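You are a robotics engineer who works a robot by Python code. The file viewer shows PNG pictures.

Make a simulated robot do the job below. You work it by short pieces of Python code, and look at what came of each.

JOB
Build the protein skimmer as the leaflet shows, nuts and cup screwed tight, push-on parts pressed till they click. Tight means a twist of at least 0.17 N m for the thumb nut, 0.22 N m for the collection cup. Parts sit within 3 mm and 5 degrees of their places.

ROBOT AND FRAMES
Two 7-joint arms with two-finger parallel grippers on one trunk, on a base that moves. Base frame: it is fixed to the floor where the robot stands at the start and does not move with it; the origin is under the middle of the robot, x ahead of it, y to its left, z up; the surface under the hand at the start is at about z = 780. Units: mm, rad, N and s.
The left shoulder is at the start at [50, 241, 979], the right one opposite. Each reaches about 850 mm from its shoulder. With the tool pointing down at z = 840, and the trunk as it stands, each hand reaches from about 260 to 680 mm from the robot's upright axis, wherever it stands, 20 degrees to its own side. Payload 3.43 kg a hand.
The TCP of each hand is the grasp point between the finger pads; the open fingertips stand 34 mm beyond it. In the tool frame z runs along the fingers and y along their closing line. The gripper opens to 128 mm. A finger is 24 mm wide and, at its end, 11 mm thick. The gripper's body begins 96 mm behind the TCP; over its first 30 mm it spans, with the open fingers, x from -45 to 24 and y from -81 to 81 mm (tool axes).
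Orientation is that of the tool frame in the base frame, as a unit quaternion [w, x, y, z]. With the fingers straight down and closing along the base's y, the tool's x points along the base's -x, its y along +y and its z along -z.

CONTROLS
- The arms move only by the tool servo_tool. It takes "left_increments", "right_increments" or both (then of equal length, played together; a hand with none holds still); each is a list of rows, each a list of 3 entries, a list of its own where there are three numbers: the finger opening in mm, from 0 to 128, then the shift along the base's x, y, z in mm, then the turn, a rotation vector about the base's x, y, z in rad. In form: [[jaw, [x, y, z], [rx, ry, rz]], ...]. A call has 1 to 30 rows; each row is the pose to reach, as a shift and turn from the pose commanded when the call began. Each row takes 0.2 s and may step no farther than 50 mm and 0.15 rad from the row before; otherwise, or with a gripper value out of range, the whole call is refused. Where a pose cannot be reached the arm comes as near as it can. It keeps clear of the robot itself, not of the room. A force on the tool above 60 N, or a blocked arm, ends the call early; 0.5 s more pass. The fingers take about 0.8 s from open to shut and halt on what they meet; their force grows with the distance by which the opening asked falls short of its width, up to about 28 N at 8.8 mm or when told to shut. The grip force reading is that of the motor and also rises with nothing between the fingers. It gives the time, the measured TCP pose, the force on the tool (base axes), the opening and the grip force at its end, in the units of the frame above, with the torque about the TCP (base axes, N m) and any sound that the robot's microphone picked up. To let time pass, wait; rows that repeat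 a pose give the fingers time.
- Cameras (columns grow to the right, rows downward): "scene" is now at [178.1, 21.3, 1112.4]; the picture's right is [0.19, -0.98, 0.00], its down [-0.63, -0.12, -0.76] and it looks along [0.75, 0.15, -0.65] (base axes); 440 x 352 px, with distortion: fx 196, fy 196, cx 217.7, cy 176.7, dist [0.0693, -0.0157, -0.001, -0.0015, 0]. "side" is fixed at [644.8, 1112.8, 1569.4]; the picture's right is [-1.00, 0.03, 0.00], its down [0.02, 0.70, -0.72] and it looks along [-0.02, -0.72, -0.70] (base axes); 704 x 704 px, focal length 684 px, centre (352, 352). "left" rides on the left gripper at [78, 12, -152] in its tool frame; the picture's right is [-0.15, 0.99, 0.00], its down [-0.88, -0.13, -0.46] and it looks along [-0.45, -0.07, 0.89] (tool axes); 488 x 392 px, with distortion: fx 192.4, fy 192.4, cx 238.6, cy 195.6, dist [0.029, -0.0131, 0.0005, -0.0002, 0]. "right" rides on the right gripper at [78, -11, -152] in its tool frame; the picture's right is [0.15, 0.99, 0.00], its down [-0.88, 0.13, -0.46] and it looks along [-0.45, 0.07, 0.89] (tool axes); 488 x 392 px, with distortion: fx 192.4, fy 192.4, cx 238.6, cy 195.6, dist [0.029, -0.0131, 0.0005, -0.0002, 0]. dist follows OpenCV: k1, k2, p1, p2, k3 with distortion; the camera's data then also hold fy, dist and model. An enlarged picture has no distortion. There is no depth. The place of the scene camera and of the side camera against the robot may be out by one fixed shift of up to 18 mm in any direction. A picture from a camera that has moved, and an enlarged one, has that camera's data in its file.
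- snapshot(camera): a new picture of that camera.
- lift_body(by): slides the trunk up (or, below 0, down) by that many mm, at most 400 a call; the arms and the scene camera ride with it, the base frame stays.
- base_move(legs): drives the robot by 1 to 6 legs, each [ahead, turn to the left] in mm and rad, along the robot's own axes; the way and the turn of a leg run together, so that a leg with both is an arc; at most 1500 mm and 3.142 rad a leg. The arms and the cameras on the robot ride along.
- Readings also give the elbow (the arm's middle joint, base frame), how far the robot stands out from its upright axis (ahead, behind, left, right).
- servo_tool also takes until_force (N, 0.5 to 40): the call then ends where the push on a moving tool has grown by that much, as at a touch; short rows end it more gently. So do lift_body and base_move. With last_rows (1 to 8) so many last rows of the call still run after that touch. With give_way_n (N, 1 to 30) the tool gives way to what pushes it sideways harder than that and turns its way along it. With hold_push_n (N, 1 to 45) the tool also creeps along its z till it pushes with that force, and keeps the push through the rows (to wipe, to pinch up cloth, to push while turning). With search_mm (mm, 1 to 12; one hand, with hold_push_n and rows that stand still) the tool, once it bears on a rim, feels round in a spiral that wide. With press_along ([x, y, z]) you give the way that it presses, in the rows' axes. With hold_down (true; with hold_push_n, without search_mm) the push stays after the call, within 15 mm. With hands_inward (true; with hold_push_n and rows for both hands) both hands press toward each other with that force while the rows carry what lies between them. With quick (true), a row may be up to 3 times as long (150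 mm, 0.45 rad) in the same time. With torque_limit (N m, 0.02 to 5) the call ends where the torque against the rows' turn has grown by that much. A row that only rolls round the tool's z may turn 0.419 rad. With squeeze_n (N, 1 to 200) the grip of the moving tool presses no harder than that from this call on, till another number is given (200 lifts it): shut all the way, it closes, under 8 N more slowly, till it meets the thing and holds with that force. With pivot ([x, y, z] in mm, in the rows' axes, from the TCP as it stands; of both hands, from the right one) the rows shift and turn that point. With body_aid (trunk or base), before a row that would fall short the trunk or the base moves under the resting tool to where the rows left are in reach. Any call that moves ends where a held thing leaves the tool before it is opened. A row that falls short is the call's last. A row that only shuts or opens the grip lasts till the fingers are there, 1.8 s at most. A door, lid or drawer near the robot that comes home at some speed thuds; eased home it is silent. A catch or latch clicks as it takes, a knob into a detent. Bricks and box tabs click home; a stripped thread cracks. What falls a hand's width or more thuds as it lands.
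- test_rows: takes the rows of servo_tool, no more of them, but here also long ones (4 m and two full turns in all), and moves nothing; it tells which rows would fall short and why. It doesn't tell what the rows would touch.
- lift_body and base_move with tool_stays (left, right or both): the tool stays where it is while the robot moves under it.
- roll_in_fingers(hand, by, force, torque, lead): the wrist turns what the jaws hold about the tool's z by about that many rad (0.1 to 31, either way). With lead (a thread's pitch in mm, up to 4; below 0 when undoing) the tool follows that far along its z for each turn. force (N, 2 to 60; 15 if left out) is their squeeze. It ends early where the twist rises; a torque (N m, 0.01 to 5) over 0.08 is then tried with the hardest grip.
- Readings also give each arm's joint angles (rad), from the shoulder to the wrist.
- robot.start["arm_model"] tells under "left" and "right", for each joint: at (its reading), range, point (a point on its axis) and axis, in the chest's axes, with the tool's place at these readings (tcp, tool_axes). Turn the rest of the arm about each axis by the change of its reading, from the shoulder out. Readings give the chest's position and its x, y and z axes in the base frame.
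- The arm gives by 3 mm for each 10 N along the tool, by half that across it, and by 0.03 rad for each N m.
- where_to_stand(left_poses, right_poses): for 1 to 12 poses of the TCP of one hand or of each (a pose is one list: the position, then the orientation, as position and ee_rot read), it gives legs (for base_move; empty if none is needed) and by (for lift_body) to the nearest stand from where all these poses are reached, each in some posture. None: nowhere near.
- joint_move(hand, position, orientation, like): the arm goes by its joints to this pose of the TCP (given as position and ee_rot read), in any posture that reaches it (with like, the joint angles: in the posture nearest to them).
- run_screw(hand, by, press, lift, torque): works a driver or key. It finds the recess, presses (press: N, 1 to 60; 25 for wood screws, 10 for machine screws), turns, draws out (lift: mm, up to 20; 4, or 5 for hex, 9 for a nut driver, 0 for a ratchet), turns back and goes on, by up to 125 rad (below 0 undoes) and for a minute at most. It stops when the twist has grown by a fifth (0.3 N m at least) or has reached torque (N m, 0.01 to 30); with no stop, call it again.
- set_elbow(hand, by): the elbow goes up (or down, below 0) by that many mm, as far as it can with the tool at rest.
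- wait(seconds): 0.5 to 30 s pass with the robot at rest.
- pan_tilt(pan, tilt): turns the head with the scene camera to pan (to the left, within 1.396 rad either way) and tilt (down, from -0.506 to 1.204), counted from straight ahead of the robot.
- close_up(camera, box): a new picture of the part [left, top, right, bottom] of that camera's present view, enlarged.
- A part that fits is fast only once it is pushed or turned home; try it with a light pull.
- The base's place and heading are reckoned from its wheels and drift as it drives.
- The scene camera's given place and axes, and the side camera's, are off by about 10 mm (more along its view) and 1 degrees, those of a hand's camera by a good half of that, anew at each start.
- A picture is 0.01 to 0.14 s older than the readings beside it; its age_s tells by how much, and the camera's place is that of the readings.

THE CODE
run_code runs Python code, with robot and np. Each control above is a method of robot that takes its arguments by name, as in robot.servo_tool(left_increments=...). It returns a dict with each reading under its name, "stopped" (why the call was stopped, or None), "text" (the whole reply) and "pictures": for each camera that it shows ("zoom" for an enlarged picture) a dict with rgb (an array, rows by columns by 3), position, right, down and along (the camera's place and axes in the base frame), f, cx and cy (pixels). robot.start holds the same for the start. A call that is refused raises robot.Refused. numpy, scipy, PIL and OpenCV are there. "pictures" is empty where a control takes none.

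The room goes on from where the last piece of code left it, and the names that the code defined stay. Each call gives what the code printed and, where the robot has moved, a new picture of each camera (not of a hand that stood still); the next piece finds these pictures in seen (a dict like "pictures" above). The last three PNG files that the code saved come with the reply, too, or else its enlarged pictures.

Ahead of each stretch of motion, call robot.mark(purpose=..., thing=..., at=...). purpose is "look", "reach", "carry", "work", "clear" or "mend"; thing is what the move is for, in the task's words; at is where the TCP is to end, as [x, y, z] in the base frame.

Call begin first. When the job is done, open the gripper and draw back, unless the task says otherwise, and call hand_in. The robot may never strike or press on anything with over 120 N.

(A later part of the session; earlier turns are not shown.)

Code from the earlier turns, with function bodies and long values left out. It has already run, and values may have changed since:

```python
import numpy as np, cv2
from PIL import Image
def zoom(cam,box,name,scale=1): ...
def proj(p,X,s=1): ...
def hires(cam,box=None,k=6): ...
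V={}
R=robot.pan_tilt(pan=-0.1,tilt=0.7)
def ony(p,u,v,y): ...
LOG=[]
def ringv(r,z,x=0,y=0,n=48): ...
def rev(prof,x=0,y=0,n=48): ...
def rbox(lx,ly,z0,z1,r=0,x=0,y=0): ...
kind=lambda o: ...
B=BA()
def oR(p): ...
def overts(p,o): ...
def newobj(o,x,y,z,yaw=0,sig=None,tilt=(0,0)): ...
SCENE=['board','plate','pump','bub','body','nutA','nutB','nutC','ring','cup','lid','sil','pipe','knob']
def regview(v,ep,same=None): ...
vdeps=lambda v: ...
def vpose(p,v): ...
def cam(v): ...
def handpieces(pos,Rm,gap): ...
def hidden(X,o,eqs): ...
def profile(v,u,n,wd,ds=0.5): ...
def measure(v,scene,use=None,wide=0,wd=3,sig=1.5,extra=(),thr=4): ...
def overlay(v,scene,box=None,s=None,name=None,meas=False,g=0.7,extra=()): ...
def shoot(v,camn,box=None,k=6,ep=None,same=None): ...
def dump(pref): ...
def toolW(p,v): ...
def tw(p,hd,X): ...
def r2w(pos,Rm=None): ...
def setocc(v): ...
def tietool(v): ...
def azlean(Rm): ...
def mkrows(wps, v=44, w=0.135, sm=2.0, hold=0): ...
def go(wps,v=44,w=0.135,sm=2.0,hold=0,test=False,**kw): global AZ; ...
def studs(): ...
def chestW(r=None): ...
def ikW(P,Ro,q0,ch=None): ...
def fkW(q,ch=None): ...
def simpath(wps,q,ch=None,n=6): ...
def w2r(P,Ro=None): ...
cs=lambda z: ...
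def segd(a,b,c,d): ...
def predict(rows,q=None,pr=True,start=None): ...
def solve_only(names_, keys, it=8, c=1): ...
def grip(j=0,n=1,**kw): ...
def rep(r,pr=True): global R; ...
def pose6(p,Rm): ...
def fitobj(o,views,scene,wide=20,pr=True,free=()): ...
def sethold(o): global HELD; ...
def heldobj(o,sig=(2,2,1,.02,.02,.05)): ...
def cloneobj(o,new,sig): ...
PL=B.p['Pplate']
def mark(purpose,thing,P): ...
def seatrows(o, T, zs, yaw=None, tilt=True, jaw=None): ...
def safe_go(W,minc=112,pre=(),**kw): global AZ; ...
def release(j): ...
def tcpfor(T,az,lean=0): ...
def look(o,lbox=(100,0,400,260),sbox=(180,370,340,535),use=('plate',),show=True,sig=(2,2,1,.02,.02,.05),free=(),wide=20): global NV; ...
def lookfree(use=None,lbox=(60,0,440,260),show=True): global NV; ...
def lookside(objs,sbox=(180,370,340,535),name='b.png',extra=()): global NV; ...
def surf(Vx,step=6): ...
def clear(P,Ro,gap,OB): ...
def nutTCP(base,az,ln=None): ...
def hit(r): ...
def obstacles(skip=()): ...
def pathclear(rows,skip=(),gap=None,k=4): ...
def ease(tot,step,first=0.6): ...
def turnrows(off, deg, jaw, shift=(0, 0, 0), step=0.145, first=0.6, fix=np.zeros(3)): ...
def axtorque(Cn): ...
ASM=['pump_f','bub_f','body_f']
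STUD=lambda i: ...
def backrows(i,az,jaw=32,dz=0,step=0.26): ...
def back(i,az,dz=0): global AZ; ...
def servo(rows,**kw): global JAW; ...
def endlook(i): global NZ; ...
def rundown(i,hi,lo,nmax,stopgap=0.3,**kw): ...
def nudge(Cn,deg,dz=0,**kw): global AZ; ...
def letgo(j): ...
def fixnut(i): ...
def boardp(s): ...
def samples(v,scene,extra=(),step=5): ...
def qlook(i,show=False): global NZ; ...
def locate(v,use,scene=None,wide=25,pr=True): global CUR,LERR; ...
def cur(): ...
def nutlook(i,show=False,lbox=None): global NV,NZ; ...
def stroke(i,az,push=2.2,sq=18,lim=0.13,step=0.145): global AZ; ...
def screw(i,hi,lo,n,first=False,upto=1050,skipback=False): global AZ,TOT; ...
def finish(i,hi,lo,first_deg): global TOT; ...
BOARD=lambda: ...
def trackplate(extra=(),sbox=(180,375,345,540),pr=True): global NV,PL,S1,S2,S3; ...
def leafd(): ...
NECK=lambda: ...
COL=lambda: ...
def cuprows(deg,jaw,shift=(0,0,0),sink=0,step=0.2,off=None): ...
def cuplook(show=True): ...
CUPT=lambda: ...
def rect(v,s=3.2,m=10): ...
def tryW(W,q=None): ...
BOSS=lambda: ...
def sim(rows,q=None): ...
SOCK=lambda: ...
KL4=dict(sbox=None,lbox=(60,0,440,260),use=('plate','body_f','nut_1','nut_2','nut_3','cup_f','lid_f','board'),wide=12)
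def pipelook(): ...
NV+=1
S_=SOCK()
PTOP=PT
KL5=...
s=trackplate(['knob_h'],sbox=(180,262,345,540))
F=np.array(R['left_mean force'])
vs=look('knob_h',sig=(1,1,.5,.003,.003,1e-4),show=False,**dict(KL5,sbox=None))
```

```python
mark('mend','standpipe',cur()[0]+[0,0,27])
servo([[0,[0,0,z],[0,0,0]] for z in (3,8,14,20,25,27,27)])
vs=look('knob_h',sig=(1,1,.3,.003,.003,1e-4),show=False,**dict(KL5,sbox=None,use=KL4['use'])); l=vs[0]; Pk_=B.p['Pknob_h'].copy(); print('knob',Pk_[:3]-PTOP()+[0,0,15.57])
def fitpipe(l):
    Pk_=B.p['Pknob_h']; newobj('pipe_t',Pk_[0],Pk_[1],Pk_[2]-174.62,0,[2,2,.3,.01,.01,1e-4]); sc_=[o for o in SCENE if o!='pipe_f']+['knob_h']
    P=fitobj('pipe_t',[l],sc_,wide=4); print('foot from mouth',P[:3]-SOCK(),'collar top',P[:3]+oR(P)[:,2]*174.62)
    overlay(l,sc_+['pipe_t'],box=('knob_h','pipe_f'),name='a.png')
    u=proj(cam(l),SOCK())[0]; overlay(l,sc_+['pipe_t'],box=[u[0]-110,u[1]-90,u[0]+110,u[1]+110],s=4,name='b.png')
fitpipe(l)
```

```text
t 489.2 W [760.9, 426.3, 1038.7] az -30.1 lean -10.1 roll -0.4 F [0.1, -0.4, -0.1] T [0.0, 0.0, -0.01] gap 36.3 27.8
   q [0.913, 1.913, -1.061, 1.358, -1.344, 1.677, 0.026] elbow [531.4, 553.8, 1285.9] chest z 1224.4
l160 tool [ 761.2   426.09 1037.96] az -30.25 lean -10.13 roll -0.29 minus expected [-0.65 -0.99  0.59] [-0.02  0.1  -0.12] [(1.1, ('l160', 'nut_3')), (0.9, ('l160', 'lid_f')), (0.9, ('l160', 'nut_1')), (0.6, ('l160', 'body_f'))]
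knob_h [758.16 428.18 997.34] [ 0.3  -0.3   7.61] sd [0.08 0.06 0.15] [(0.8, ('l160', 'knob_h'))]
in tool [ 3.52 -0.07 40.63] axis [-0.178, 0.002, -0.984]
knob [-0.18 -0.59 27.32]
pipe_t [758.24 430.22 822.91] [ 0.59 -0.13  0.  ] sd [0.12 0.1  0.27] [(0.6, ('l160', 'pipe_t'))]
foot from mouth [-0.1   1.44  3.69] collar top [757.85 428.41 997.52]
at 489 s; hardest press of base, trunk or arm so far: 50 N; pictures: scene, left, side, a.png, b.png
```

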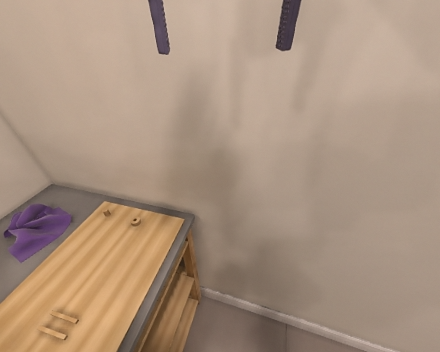

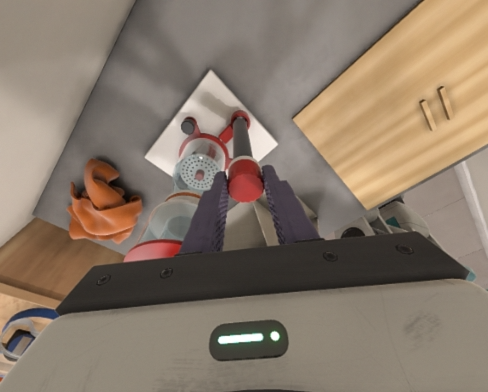

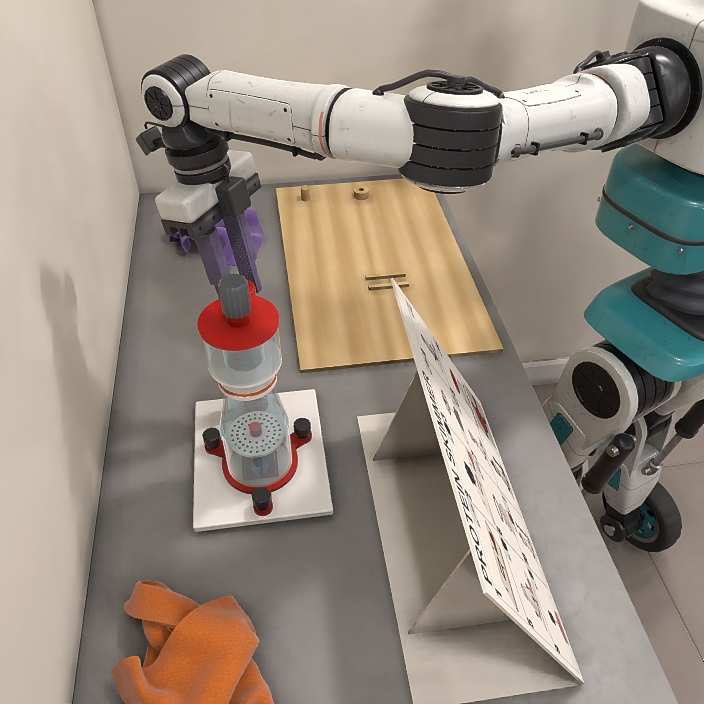

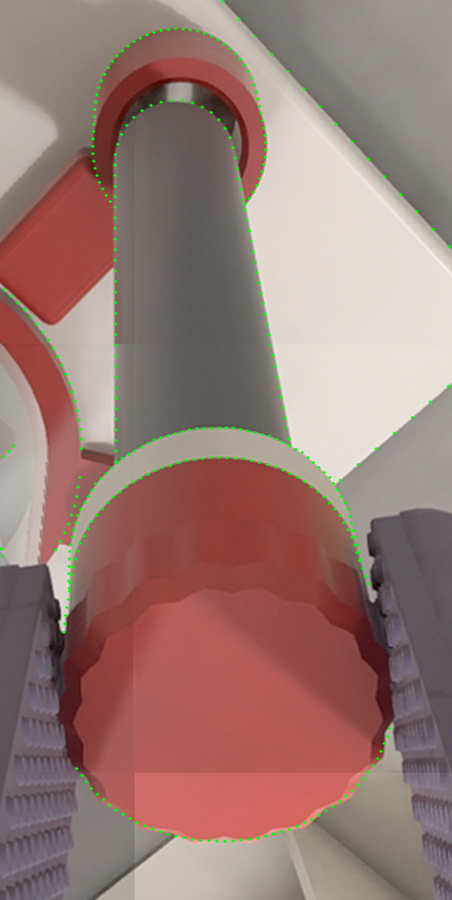

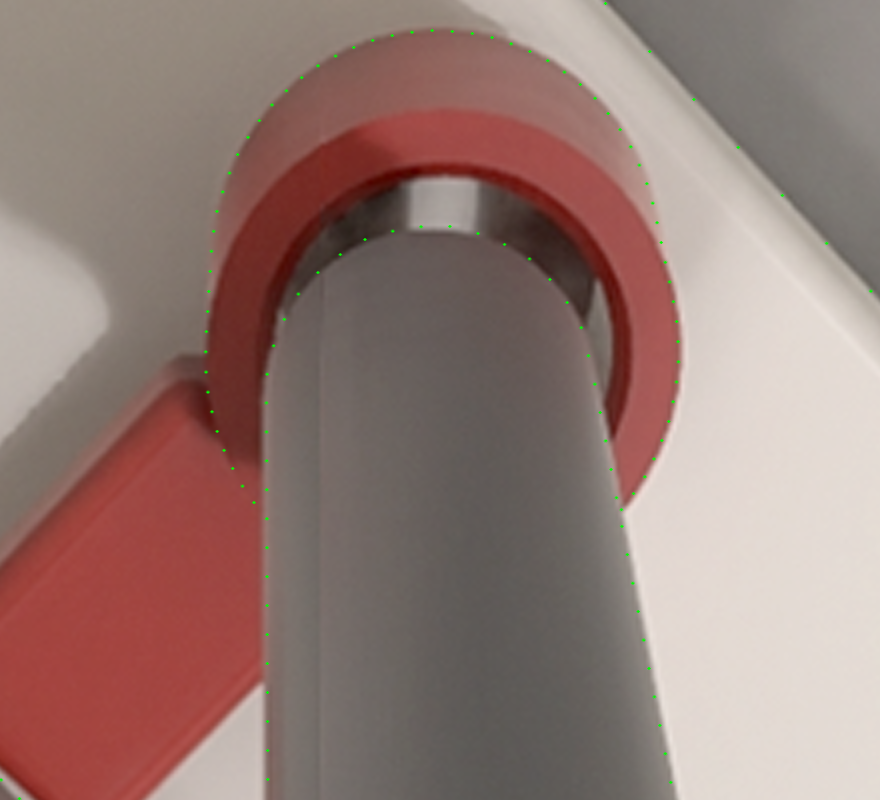

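```python
S_=SOCK(); mark('work','standpipe',cur()[0]-[0,0,28])
servo(seatrows('pipe_t',S_[:2]+[0.1,0.0],[S_[2]+d for d in (2.5,0.5,-1.5,-4,-8,-12,-16,-20,-23,-25.5,-28,-30.5,-31.5,-31.5,-31.5)],tilt=True),until_force=24)
vs=look('knob_h',sig=(1,1,.5,.003,.003,1e-4),show=False,**dict(KL5,sbox=None,use=KL4['use'])); print(B.p['Pknob_h'][:3]-PTOP()+[0,0,15.57]); fitpipe(vs[0])
```

```text
t 492.4 W [763.7, 424.8, 1010.9] az -30.1 lean -9.7 roll 0.4 F [1.0, -0.9, 14.4] T [0.03, 0.12, -0.08] gap 36.3 27.9
   q [0.906, 1.902, -1.145, 1.351, -1.314, 1.585, 0.009] elbow [533.2, 551.7, 1282.9] chest z 1225.4
   >> left_mean force: [1.16, -0.19, 15.19]
   >> heard: snap
l161 tool [ 761.9   426.62 1010.39] az -30.19 lean -9.78 roll 0.36 minus expected [-1.06  0.58  0.37] [ 0.04  0.02 -0.13] [(1.1, ('l161', 'nut_3')), (0.8, ('l161', 'nut_1')), (0.6, ('l161', 'body_f')), (0.6, ('l161', 'board'))]
knob_h [758.85 428.25 969.74] [-0.44 -0.33  7.68] sd [0.09 0.07 0.17] [(0.8, ('l161', 'knob_h'))]
in tool [ 3.49 -0.12 40.65] axis [-0.178, 0.002, -0.984]
[ 0.51 -0.53 -0.28]
pipe_t [761.71 426.6  795.11] [-0.64 -1.06  0.  ] sd [0.55 0.35 0.27] [(0.5, ('l161', 'pipe_t'))]
foot from mouth [  3.37  -2.17 -24.11] collar top [758.46 428.56 969.69]
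at 492 s; hardest press of base, trunk or arm so far: 50 N; pictures: scene, left, side, a.png, b.png
```

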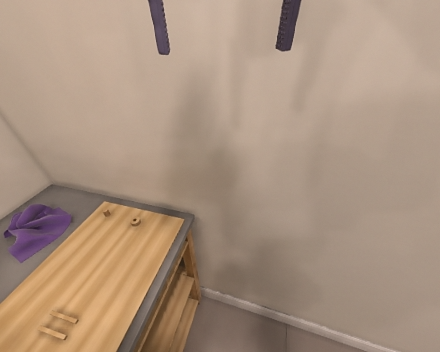

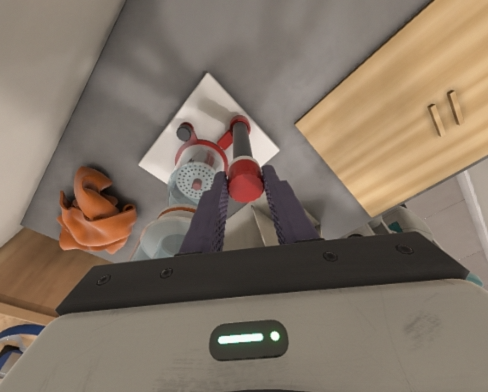

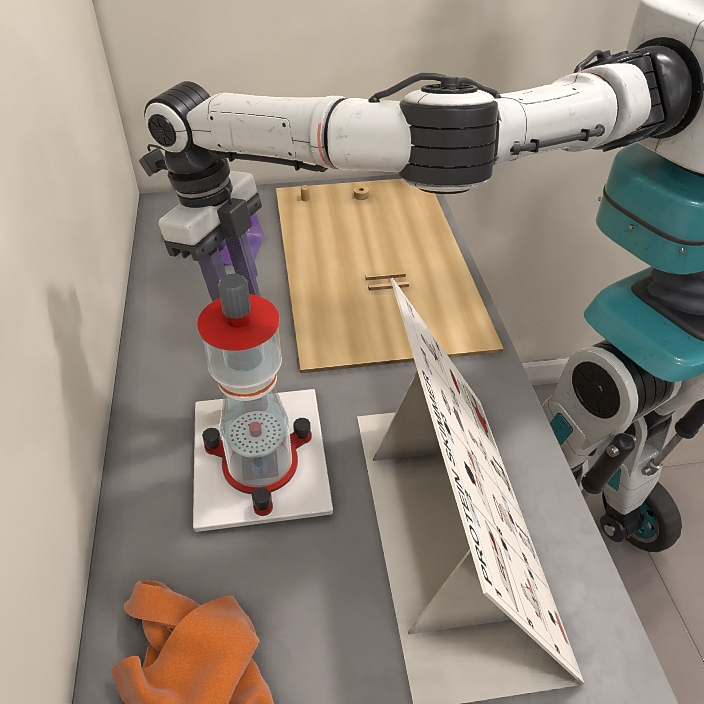

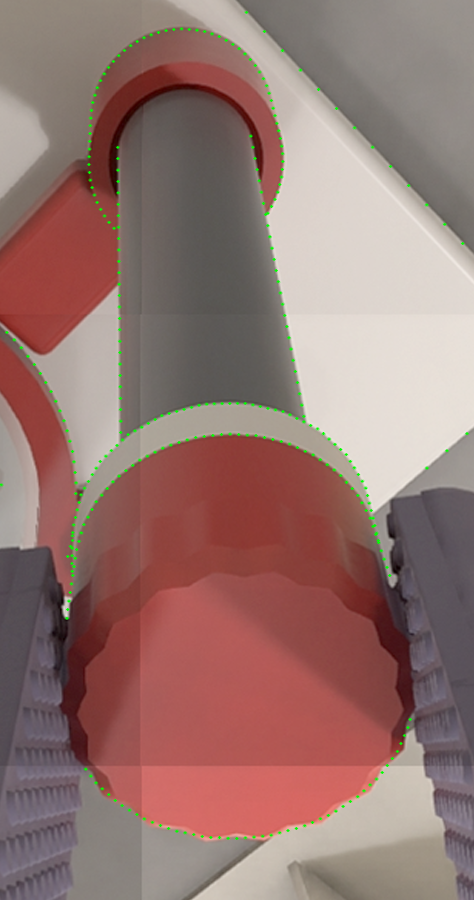

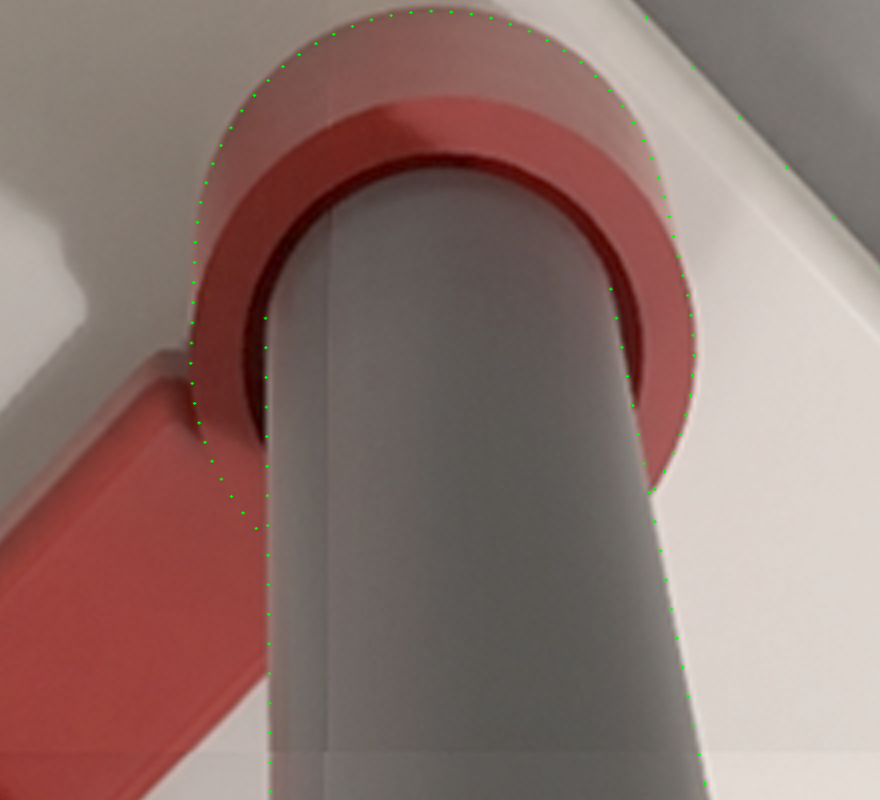

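```python
def moment():
    F=np.array(R['left_mean force']); r_=(cur()[0]-SOCK()+[0,0,24])/1000; return np.array(R['left_wrist_torque'])+np.cross(r_,F)
for k,tgt in enumerate((3.0,-0.5,-2.2,-2.4)):
    F=np.array(R['left_mean force']); M=moment(); print('F',F,'moment at socket',M)
    if F[2]<-1.6 or (k and 'heard' in R['text']): break
    d=[round(float(M[1]/0.215*0.15),2),round(float(-M[0]/0.215*0.15),2),round(float(min((F[2]-tgt)/2.3,6 if k==0 else 1.5 if k==1 else 0.9)),2)]; print(d)
    servo([[0,(np.array(d)*t).round(2).tolist(),[0,0,0]] for t in (0.5,1,1,1,1)])
print(R['left_mean force'],moment())
vs=look('knob_h',sig=(1,1,.5,.003,.003,1e-4),show=False,**dict(KL5,sbox=None,use=KL4['use'])); print(B.p['Pknob_h'][:3]-PTOP()+[0,0,15.57]); overlay(vs[0],SCENE+['knob_h'],box=('knob_h','pipe_f'),name='b.png')
```

```text
F [ 1.16 -0.19 15.19] moment at socket [ 0.04  0.32 -0.08]
[0.22, -0.03, 5.3]
t 493.5 W [764.1, 424.9, 1010.9] az -30.3 lean -10.0 roll 0.5 F [-2.1, -0.9, 4.2] T [-0.04, 0.06, -0.04] gap 36.3 27.9
   q [0.904, 1.902, -1.141, 1.351, -1.314, 1.588, 0.009] elbow [533.2, 551.7, 1282.9] chest z 1225.6
   >> left_mean force: [-0.84, -0.87, 4.44]
F [-0.84 -0.87  4.44] moment at socket [ 0.14 -0.14 -0.05]
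[-0.1, -0.1, 1.5]
t 494.7 W [763.4, 425.9, 1010.5] az -30.1 lean -9.8 roll 0.9 F [-0.2, -0.6, -0.1] T [-0.18, 0.07, -0.01] gap 36.3 27.5
   q [0.906, 1.906, -1.145, 1.347, -1.309, 1.587, 0.002] elbow [531.5, 549.3, 1284.0] chest z 1225.9
   >> left_mean force: [-0.34, -1.18, 1.51]
   >> heard: pop
F [-0.34 -1.18  1.51] moment at socket [ 0.07 -0.01 -0.02]
[-0.34, -1.18, 1.51] [ 0.07 -0.01 -0.02]
l162 tool [ 762.66  427.96 1010.16] az -30.24 lean -9.79 roll 0.72 minus expected [-0.79  0.1   0.02] [ 0.12 -0.13 -0.1 ] [(1.2, ('l162', 'nut_3')), (0.8, ('l162', 'nut_1')), (0.7, ('l162', 'body_f')), (0.6, ('l162', 'cup_f'))]
knob_h [759.43 429.41 969.53] [-0.76 -0.19  7.64] sd [0.09 0.07 0.17] [(0.8, ('l162', 'knob_h'))]
in tool [ 3.44 -0.14 40.64] axis [-0.179, 0.003, -0.984]
[ 1.09  0.63 -0.49]
at 495 s; hardest press of base, trunk or arm so far: 50 N; pictures: scene, side, b.png
```

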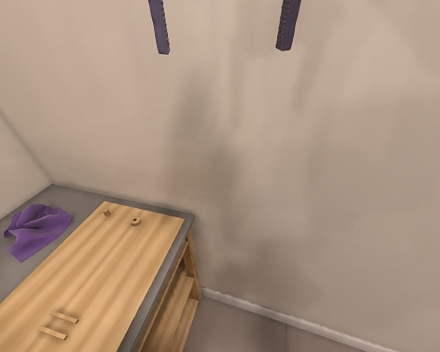

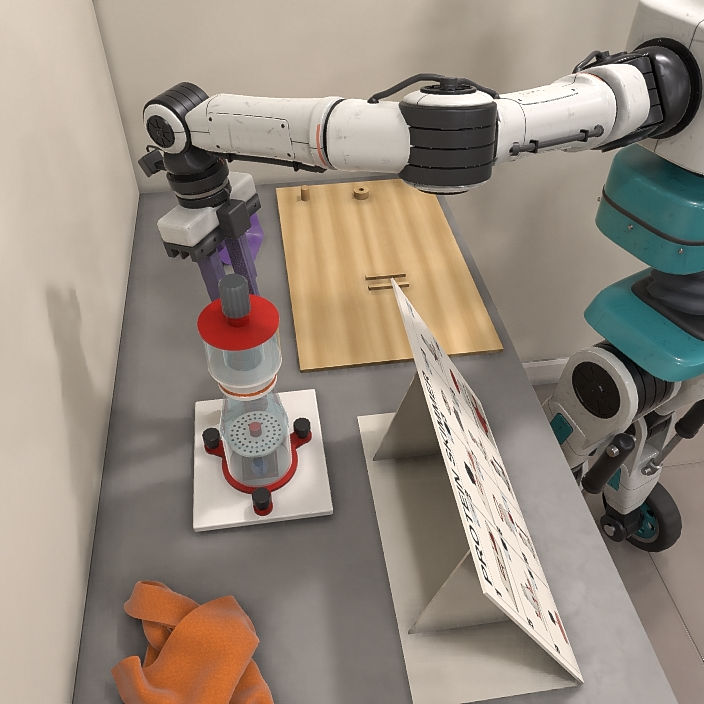

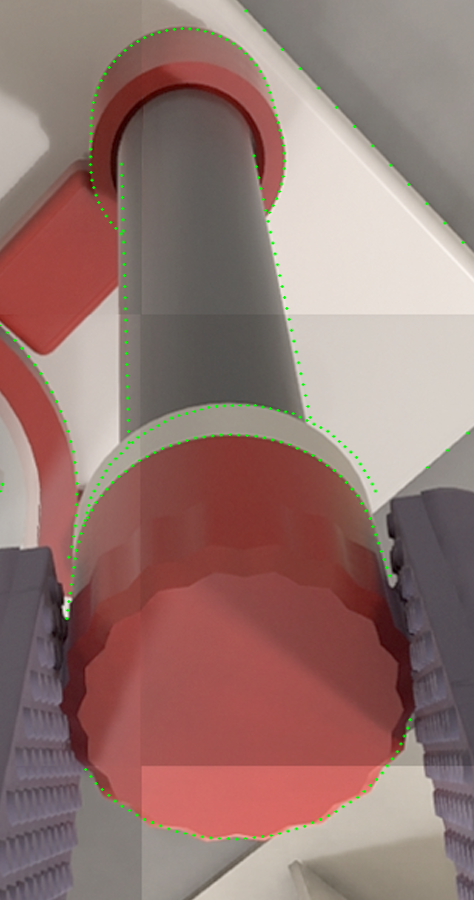

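```python
mark('mend','standpipe',cur()[0]+[-0.5,-1,0])
servo([[0,d,[0,0,0]] for d in ([-0.5,-0.8,-1],[-0.6,-0.8,-3.5],[-0.6,-0.8,-6],[-0.6,-0.8,-7],[-0.6,-0.8,-7],[-0.6,-0.8,-7])])
print(moment())
vs=look('knob_h',sig=(1,1,.5,.003,.003,1e-4),show=False,**dict(KL5,sbox=None,use=KL4['use'])); print(B.p['Pknob_h'][:3]-PTOP()+[0,0,15.57]); overlay(vs[0],SCENE+['knob_h'],box=('knob_h','pipe_f'),name='b.png')
```

```text
t 496.0 W [761.7, 424.1, 1009.5] az -30.1 lean -9.7 roll 0.4 F [0.5, -0.2, 16.0] T [0.0, 0.17, -0.06] gap 36.3 28.0
   q [0.902, 1.902, -1.143, 1.349, -1.312, 1.581, 0.009] elbow [532.1, 550.9, 1284.8] chest z 1226.1
   >> left_mean force: [0.75, -0.3, 16.34]
   >> heard: snap
[ 0.01  0.26 -0.06]
l163 tool [ 761.93  426.68 1010.32] az -30.14 lean -9.69 roll 0.38 minus expected [-0.58  1.1   0.63] [-0.01 -0.05 -0.07] [(1.1, ('l163', 'nut_3')), (0.8, ('l163', 'nut_1')), (0.6, ('l163', 'body_f')), (0.6, ('l163', 'board'))]
knob_h [758.91 428.3  969.69] [-0.51 -0.51  7.73] sd [0.09 0.07 0.17] [(0.8, ('l163', 'knob_h'))]
in tool [ 3.46 -0.15 40.62] axis [-0.18, 0.003, -0.984]
[ 0.57 -0.48 -0.33]
at 496 s; hardest press of base, trunk or arm so far: 50 N; pictures: scene, side, b.png
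```

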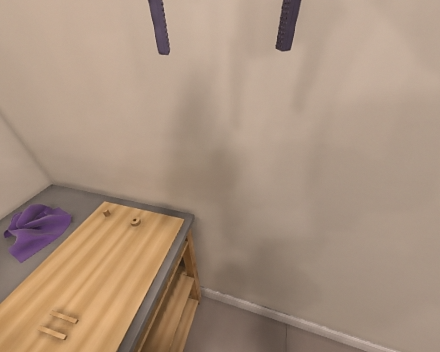

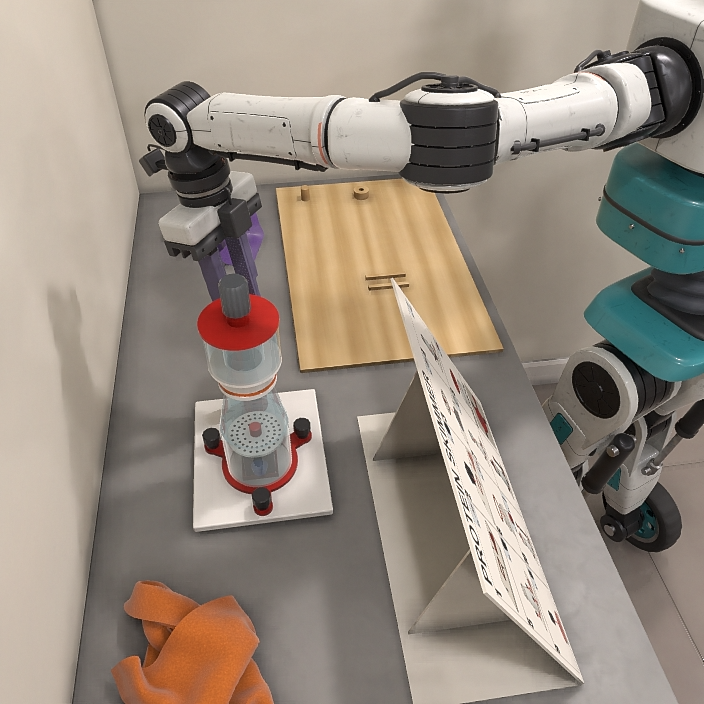

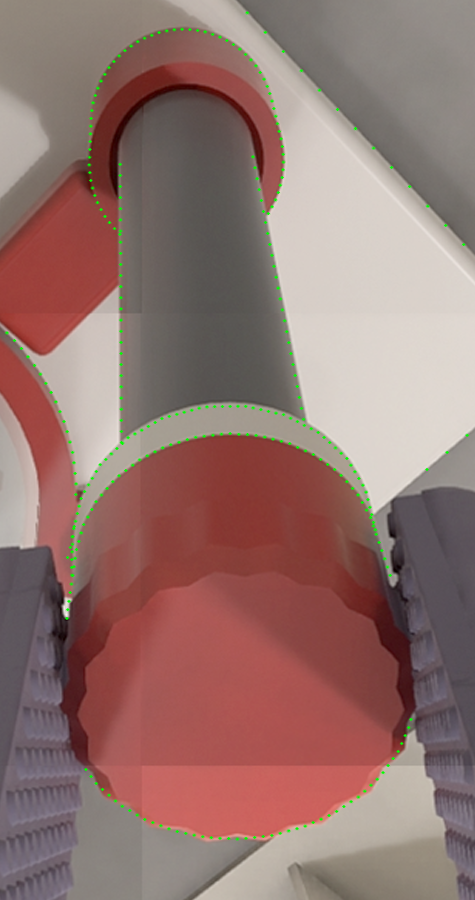

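```python
mark('clear','knob',cur()[0])
servo([[58,[0,0,0],[0,0,0]]]*2)
s=trackplate(['knob_h'],sbox=(180,262,345,540)); S_=SOCK()
cloneobj('knob_h','knob_f',[2,2,1,.002,.002,1e-4])
NV+=1; l='l%d'%NV; shoot(l,'left',(20,0,460,260)); locate(l,list(KL4['use']),SCENE+['knob_f'])
newobj('pipe_f',S_[0],S_[1],795.4,0,[.2,.2,2,.01,.01,1e-4]); P=fitobj('pipe_f',[l],SCENE+['knob_f'],wide=4); print('collar top',P[:3]+oR(P)[:,2]*174.62,S_)
fitobj('knob_f',[l],SCENE,wide=6); overlay(l,SCENE+['knob_f'],box=('knob_f','pipe_f'),name='b.png')
a,Rm=cur(); print('knob in tool',Rm.T@(B.p['Pknob_f'][:3]-a))
```

```text
t 497.4 W [764.0, 424.5, 1009.8] az -30.2 lean -10.0 roll 0.5 F [0.5, -0.4, 0.7] T [0.0, -0.01, -0.02] gap 58.2 0.0
   q [0.899, 1.902, -1.141, 1.351, -1.311, 1.583, 0.007] elbow [532.1, 550.9, 1284.8] chest z 1225.3
   >> left_mean force: [-0.01, 0.13, 0.61]
plate [745.74 536.06] 96.90 moved [ 0.18 -0.11] 0.11
l165 tool [ 762.95  426.86 1009.21] az -30.23 lean -9.86 roll 0.49 minus expected [-0.88  1.13  0.43] [-0.08 -0.07 -0.05] [(1.3, ('l165', 'nut_3')), (0.8, ('l165', 'nut_1')), (0.7, ('l165', 'cup_f')), (0.7, ('l165', 'body_f'))]
pipe_f [759.01 428.65 796.08] [0.08 0.16 0.  ] sd [0.17 0.13 0.59] [(0.8, ('l165', 'pipe_f'))]
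collar top [759.5 428.4 970.7] [758.73 428.69 819.22]
knob_f [759.48 428.29 969.71] [-0.45 -0.55  7.73] sd [0.09 0.06 0.16] [(1.0, ('l165', 'knob_f'))]
knob in tool [ 3.1   0.17 39.56]
at 497 s; hardest press of base, trunk or arm so far: 50 N; pictures: scene, left, side, b.png
```

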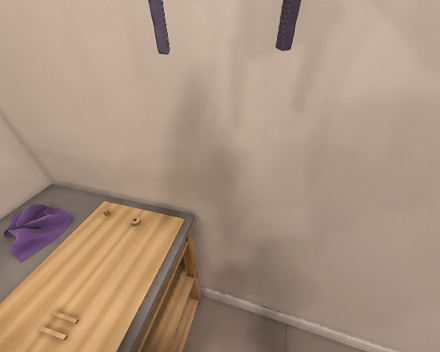

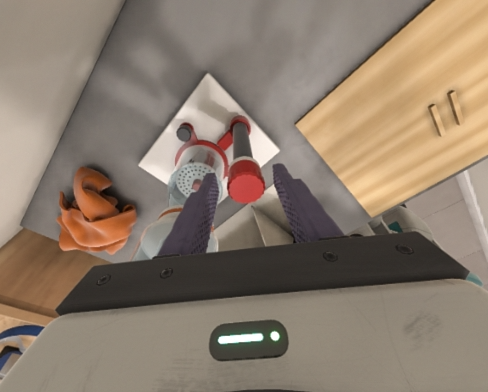

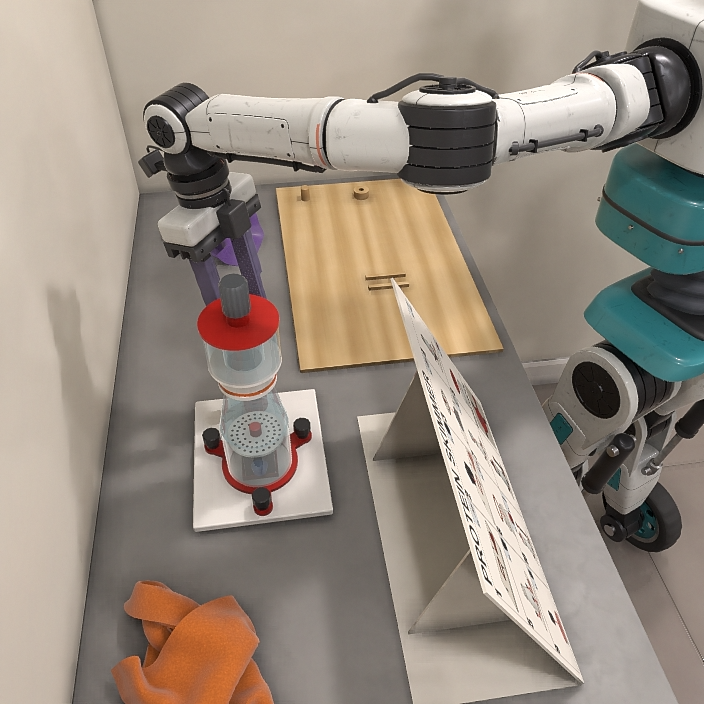

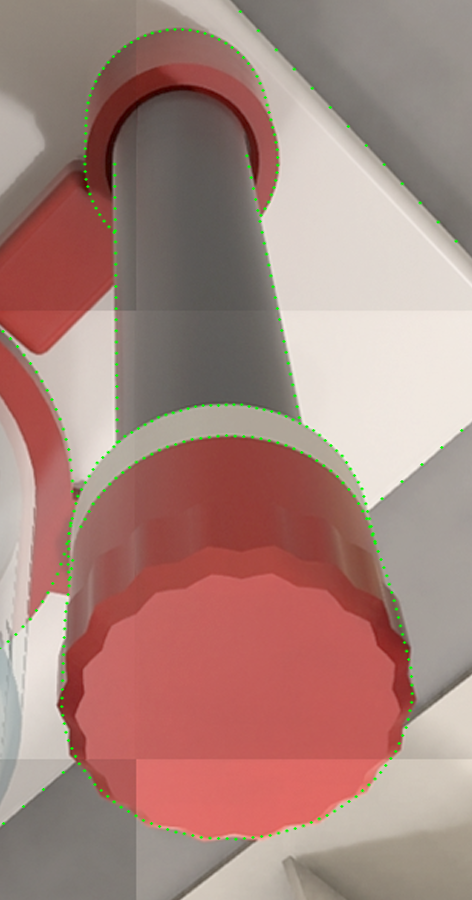

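```python
SCENE.append('knob_f'); ASM.append('knob_f')
a,Rm=cur(); E_=[700,260,1075]; mark('clear','protein skimmer',E_)
W=[(a+[0,0,38],None,None,None,0.45),(a+[-8,-45,52],330,-9,64),(E_,335,-5,110)]
rows=mkrows(W)[0]; print(*sim(rows)); assert pathclear(rows,k=5)>8
safe_go(W)
print('sounds',[(r['t'],r['heard']) for r in LOG if 'heard' in r])
s=trackplate(sbox=(180,262,345,540))
for o in ('nut_1','nut_2','nut_3','body_f','bub_f','ring_f','cup_f','lid_f','sil_f'):
    P=B.p['P'+o].copy(); newobj(o,*P[:3],P[5],[2,2,.3,.01,.01,1e-4] if not o.startswith('nut') else [.05,.05,2,1e-3,1e-3,1e-4]); Q=fitobj(o,[s],SCENE,wide=0,pr=False)
    print(o,'from plate origin',(Q[:3]-PL[:3]).round(2),'tilt',np.degrees(Q[3:5]).round(2))
Image.fromarray(V[s]['rgb']).resize((660,1112)).save('a.png')
v=hires('side',[100,100,620,704],3); Image.fromarray(v['rgb']).resize((936,1087)).save('b.png')
Image.fromarray(robot.start['pictures']['side']['rgb'][100:704,100:620]).resize((936,1087)).save('c.png')
```

```text
n 9 j1min 0.90 j6max 1.82 j7max 0.67 j4min 1.35 leaf 205 err 0.3 [ 0.92  1.69 -0.72  1.69 -1.42  1.82  0.67]
gaps [(('f', 'knob_f'), (10.3, 0)), (('f', 'pipe_f'), (10.8, 0)), (('f', 'lid_f'), (25.5, 1)), (('f', 'cup_f'), (25.8, 0)), (('f', 'body_f'), (34.0, 0))]
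9 rows; leaflet distance 205 ik 0.3 pred q [ 0.92  1.69 -0.72  1.69 -1.42  1.82  0.67] every row is in reach
t 499.7 W [699.3, 257.0, 1069.9] az -24.8 lean -4.9 roll -0.0 F [-0.5, 0.4, 0.2] T [-0.01, 0.02, 0.02] gap 110.8 0.0
   q [0.876, 1.703, -0.709, 1.698, -1.412, 1.798, 0.679] elbow [565.5, 516.6, 1254.0] chest z 1225.3
sounds [(63.9, 'snap'), (453.2, 'snap'), (471.8, 'snap'), (483.5, 'pop'), (484.9, 'snap'), (485.8, 'snap'), (487.6, 'pop'), (492.4, 'snap'), (494.7, 'pop'), (496.0, 'snap')]
plate [745.74 536.05] 96.90 moved [ 0. -0.] -0.00
nut_1 from plate origin [ 68.2  -29.1    5.58] tilt [ 0. -0.]
nut_2 from plate origin [-59.3  -44.53   5.56] tilt [0. 0.]
nut_3 from plate origin [-8.95 73.63  5.61] tilt [ 0.01 -0.01]
body_f from plate origin [-0.41  0.42 -0.27] tilt [-0.03 -0.01]
bub_f from plate origin [-0.65  0.18 47.87] tilt [-0.01  0.01]
ring_f from plate origin [ -0.12  -1.15 177.79] tilt [-0.88 -0.34]
cup_f from plate origin [ -0.44   0.05 182.44] tilt [0.16 0.12]
lid_f from plate origin [  0.02   0.24 258.2 ] tilt [0.14 0.02]
sil_f from plate origin [ -0.22   1.28 269.45] tilt [1.39 0.25]
at 500 s; hardest press of base, trunk or arm so far: 50 N; pictures: scene, left, side, a.png, b.png, c.png
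```

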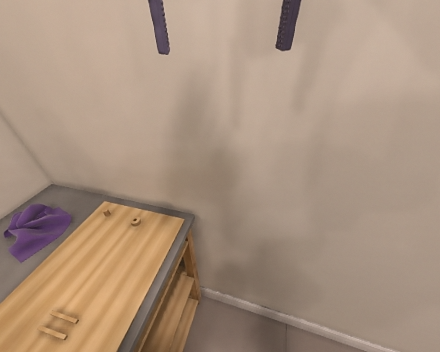

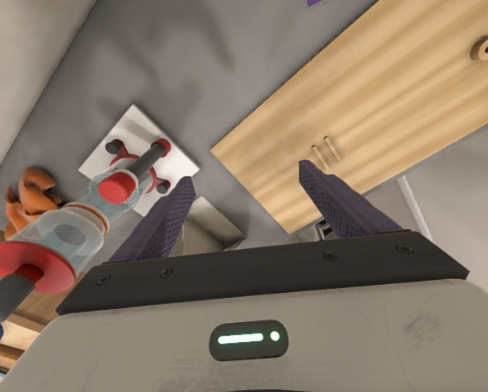

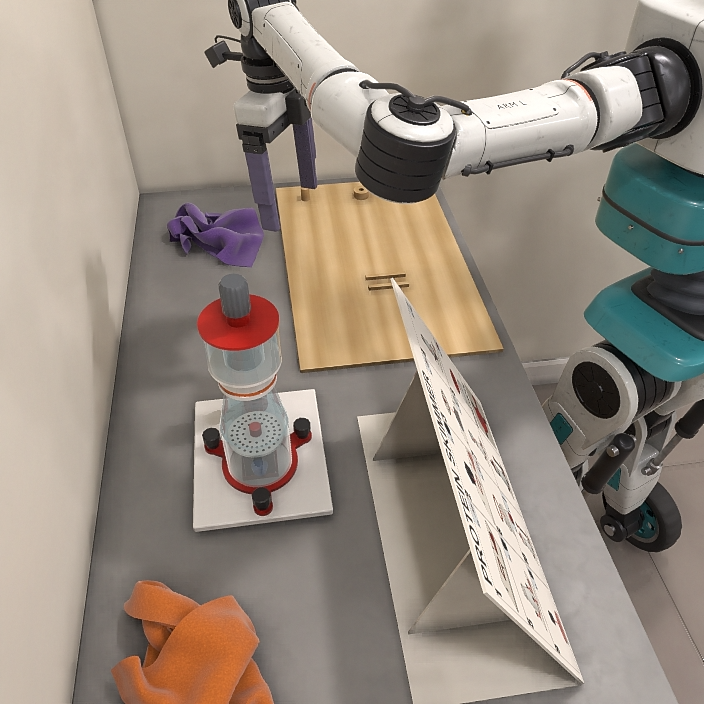

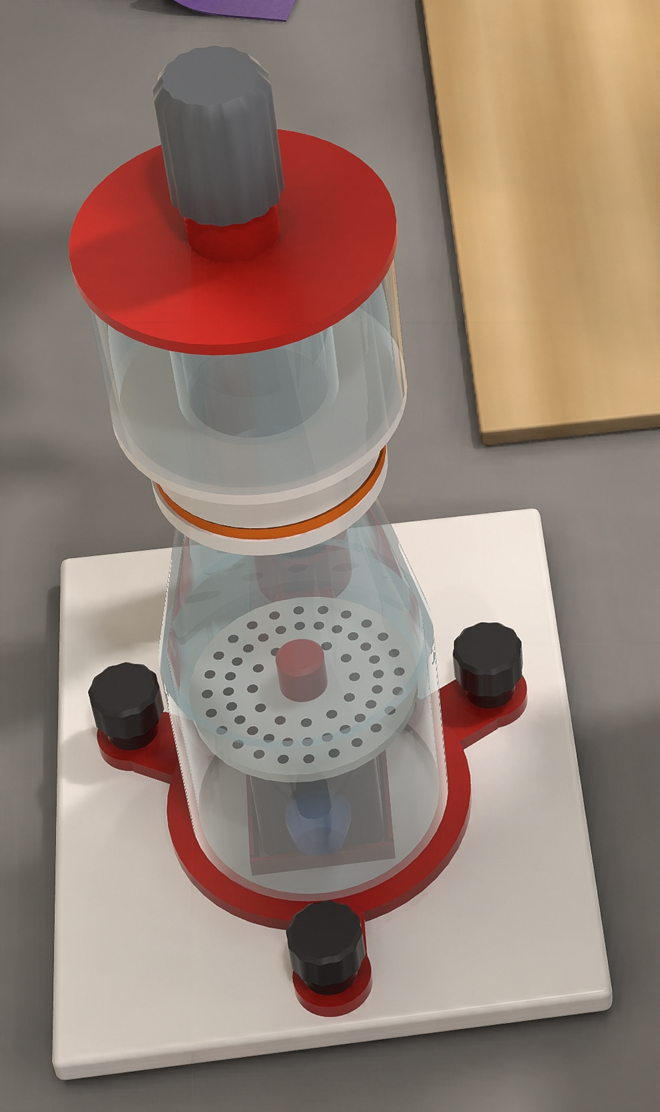

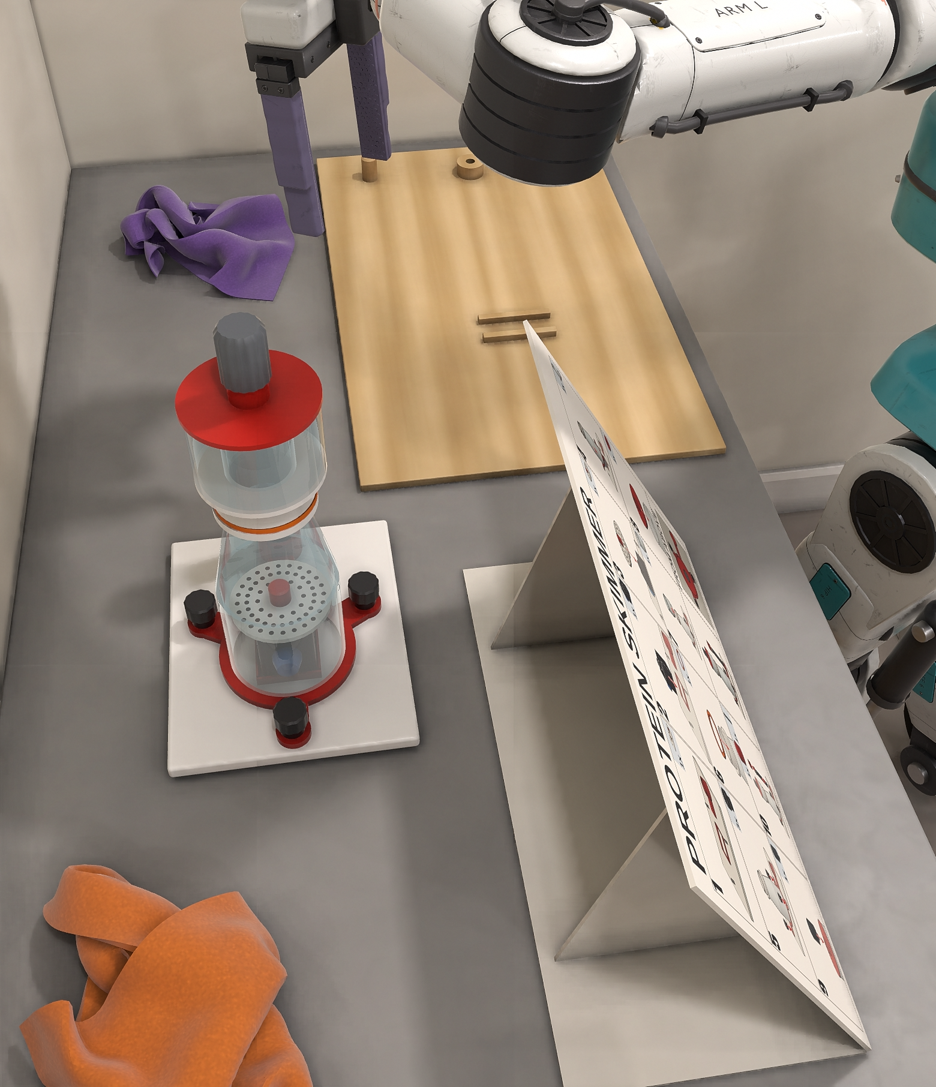

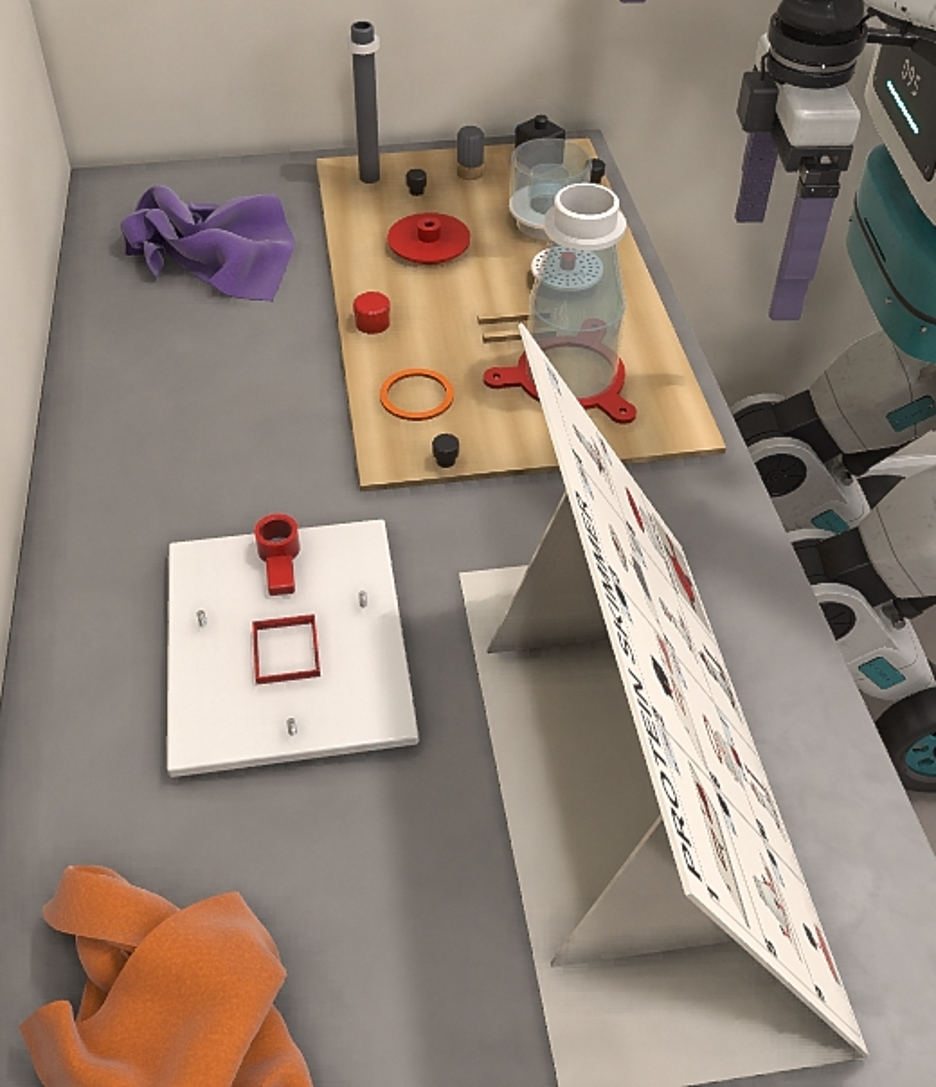

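```python
for o,z in (('ring_f',972.9),('sil_f',1063.95)):
    P=B.p['Plid_f' if o=='sil_f' else 'Pbody_f']; newobj(o,P[0],P[1],z)
NV+=1; l='l%d'%NV; shoot(l,'left',(0,60,330,330)); locate(l,['plate','board','nut_1','nut_2','body_f'])
S_=SOCK(); newobj('pipe_f',S_[0],S_[1],795.4,0,[.2,.2,2,.01,.01,1e-4]); P=fitobj('pipe_f',[l,'l165'],SCENE,wide=6); print('collar top from socket axis',P[:3]+oR(P)[:,2]*174.62-[S_[0],S_[1],795.08+174.62])
newobj('knob_f',S_[0],S_[1],969.7,0,[2,2,2,.02,.02,1e-4]); P=fitobj('knob_f',[l,'l165'],SCENE,wide=6); print('knob from place',P[:3]-[S_[0],S_[1],795.08+174.62])
z=zoom('left',[0,90,250,320],'a.png',2)
```

```text
l167 tool [ 699.27  259.6  1070.52] az -24.87 lean -4.83 roll -0.18 minus expected [-0.41  0.96  1.26] [ 0.11 -0.15 -0.06] [(0.5, ('l167', 'nut_2')), (0.5, ('l167', 'body_f')), (0.4, ('l167', 'nut_1')), (0.2, ('l167', 'plate'))]
pipe_f [758.94 428.63 794.93] [-0.02  0.03  0.  ] sd [0.09 0.11 0.12] [(0.8, ('l165', 'pipe_f')), (0.7, ('l167', 'pipe_f'))]
collar top from socket axis [ 0.3   0.   -0.15]
knob_f [759.28 428.42 969.4 ] [-0.42 -0.9  -0.  ] sd [0.06 0.06 0.06] [(1.0, ('l165', 'knob_f')), (0.9, ('l167', 'knob_f'))]
knob from place [ 0.55 -0.26 -0.3 ]
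at 500 s; hardest press of base, trunk or arm so far: 50 N; pictures: a.png
```

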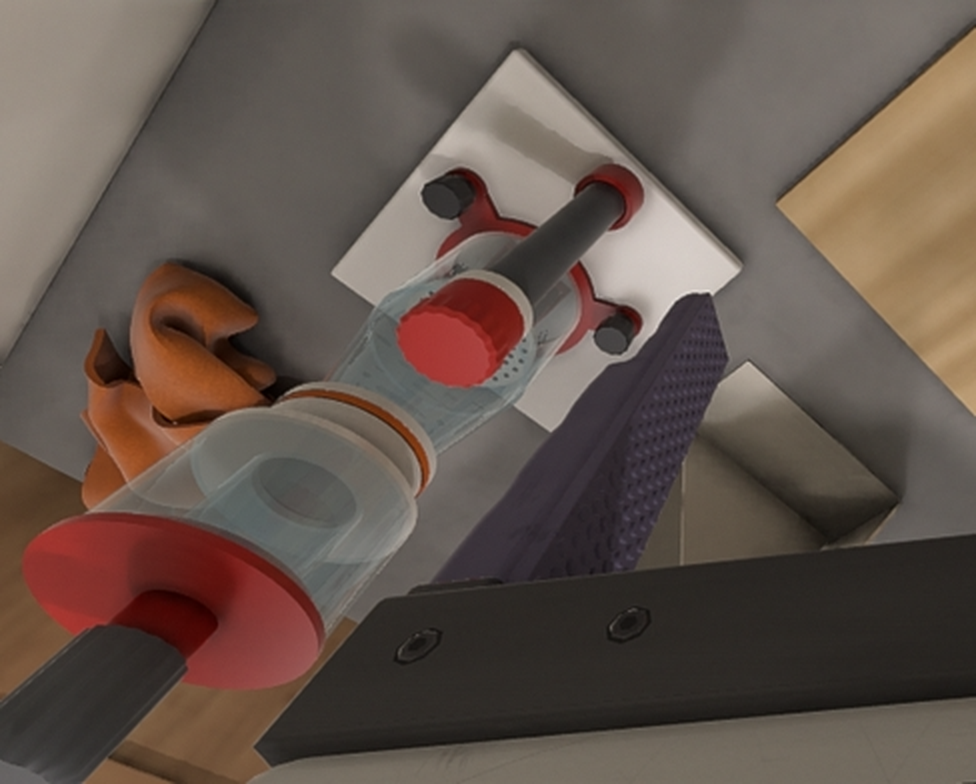

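Request:
hand_in()

```text
Handed in.
```

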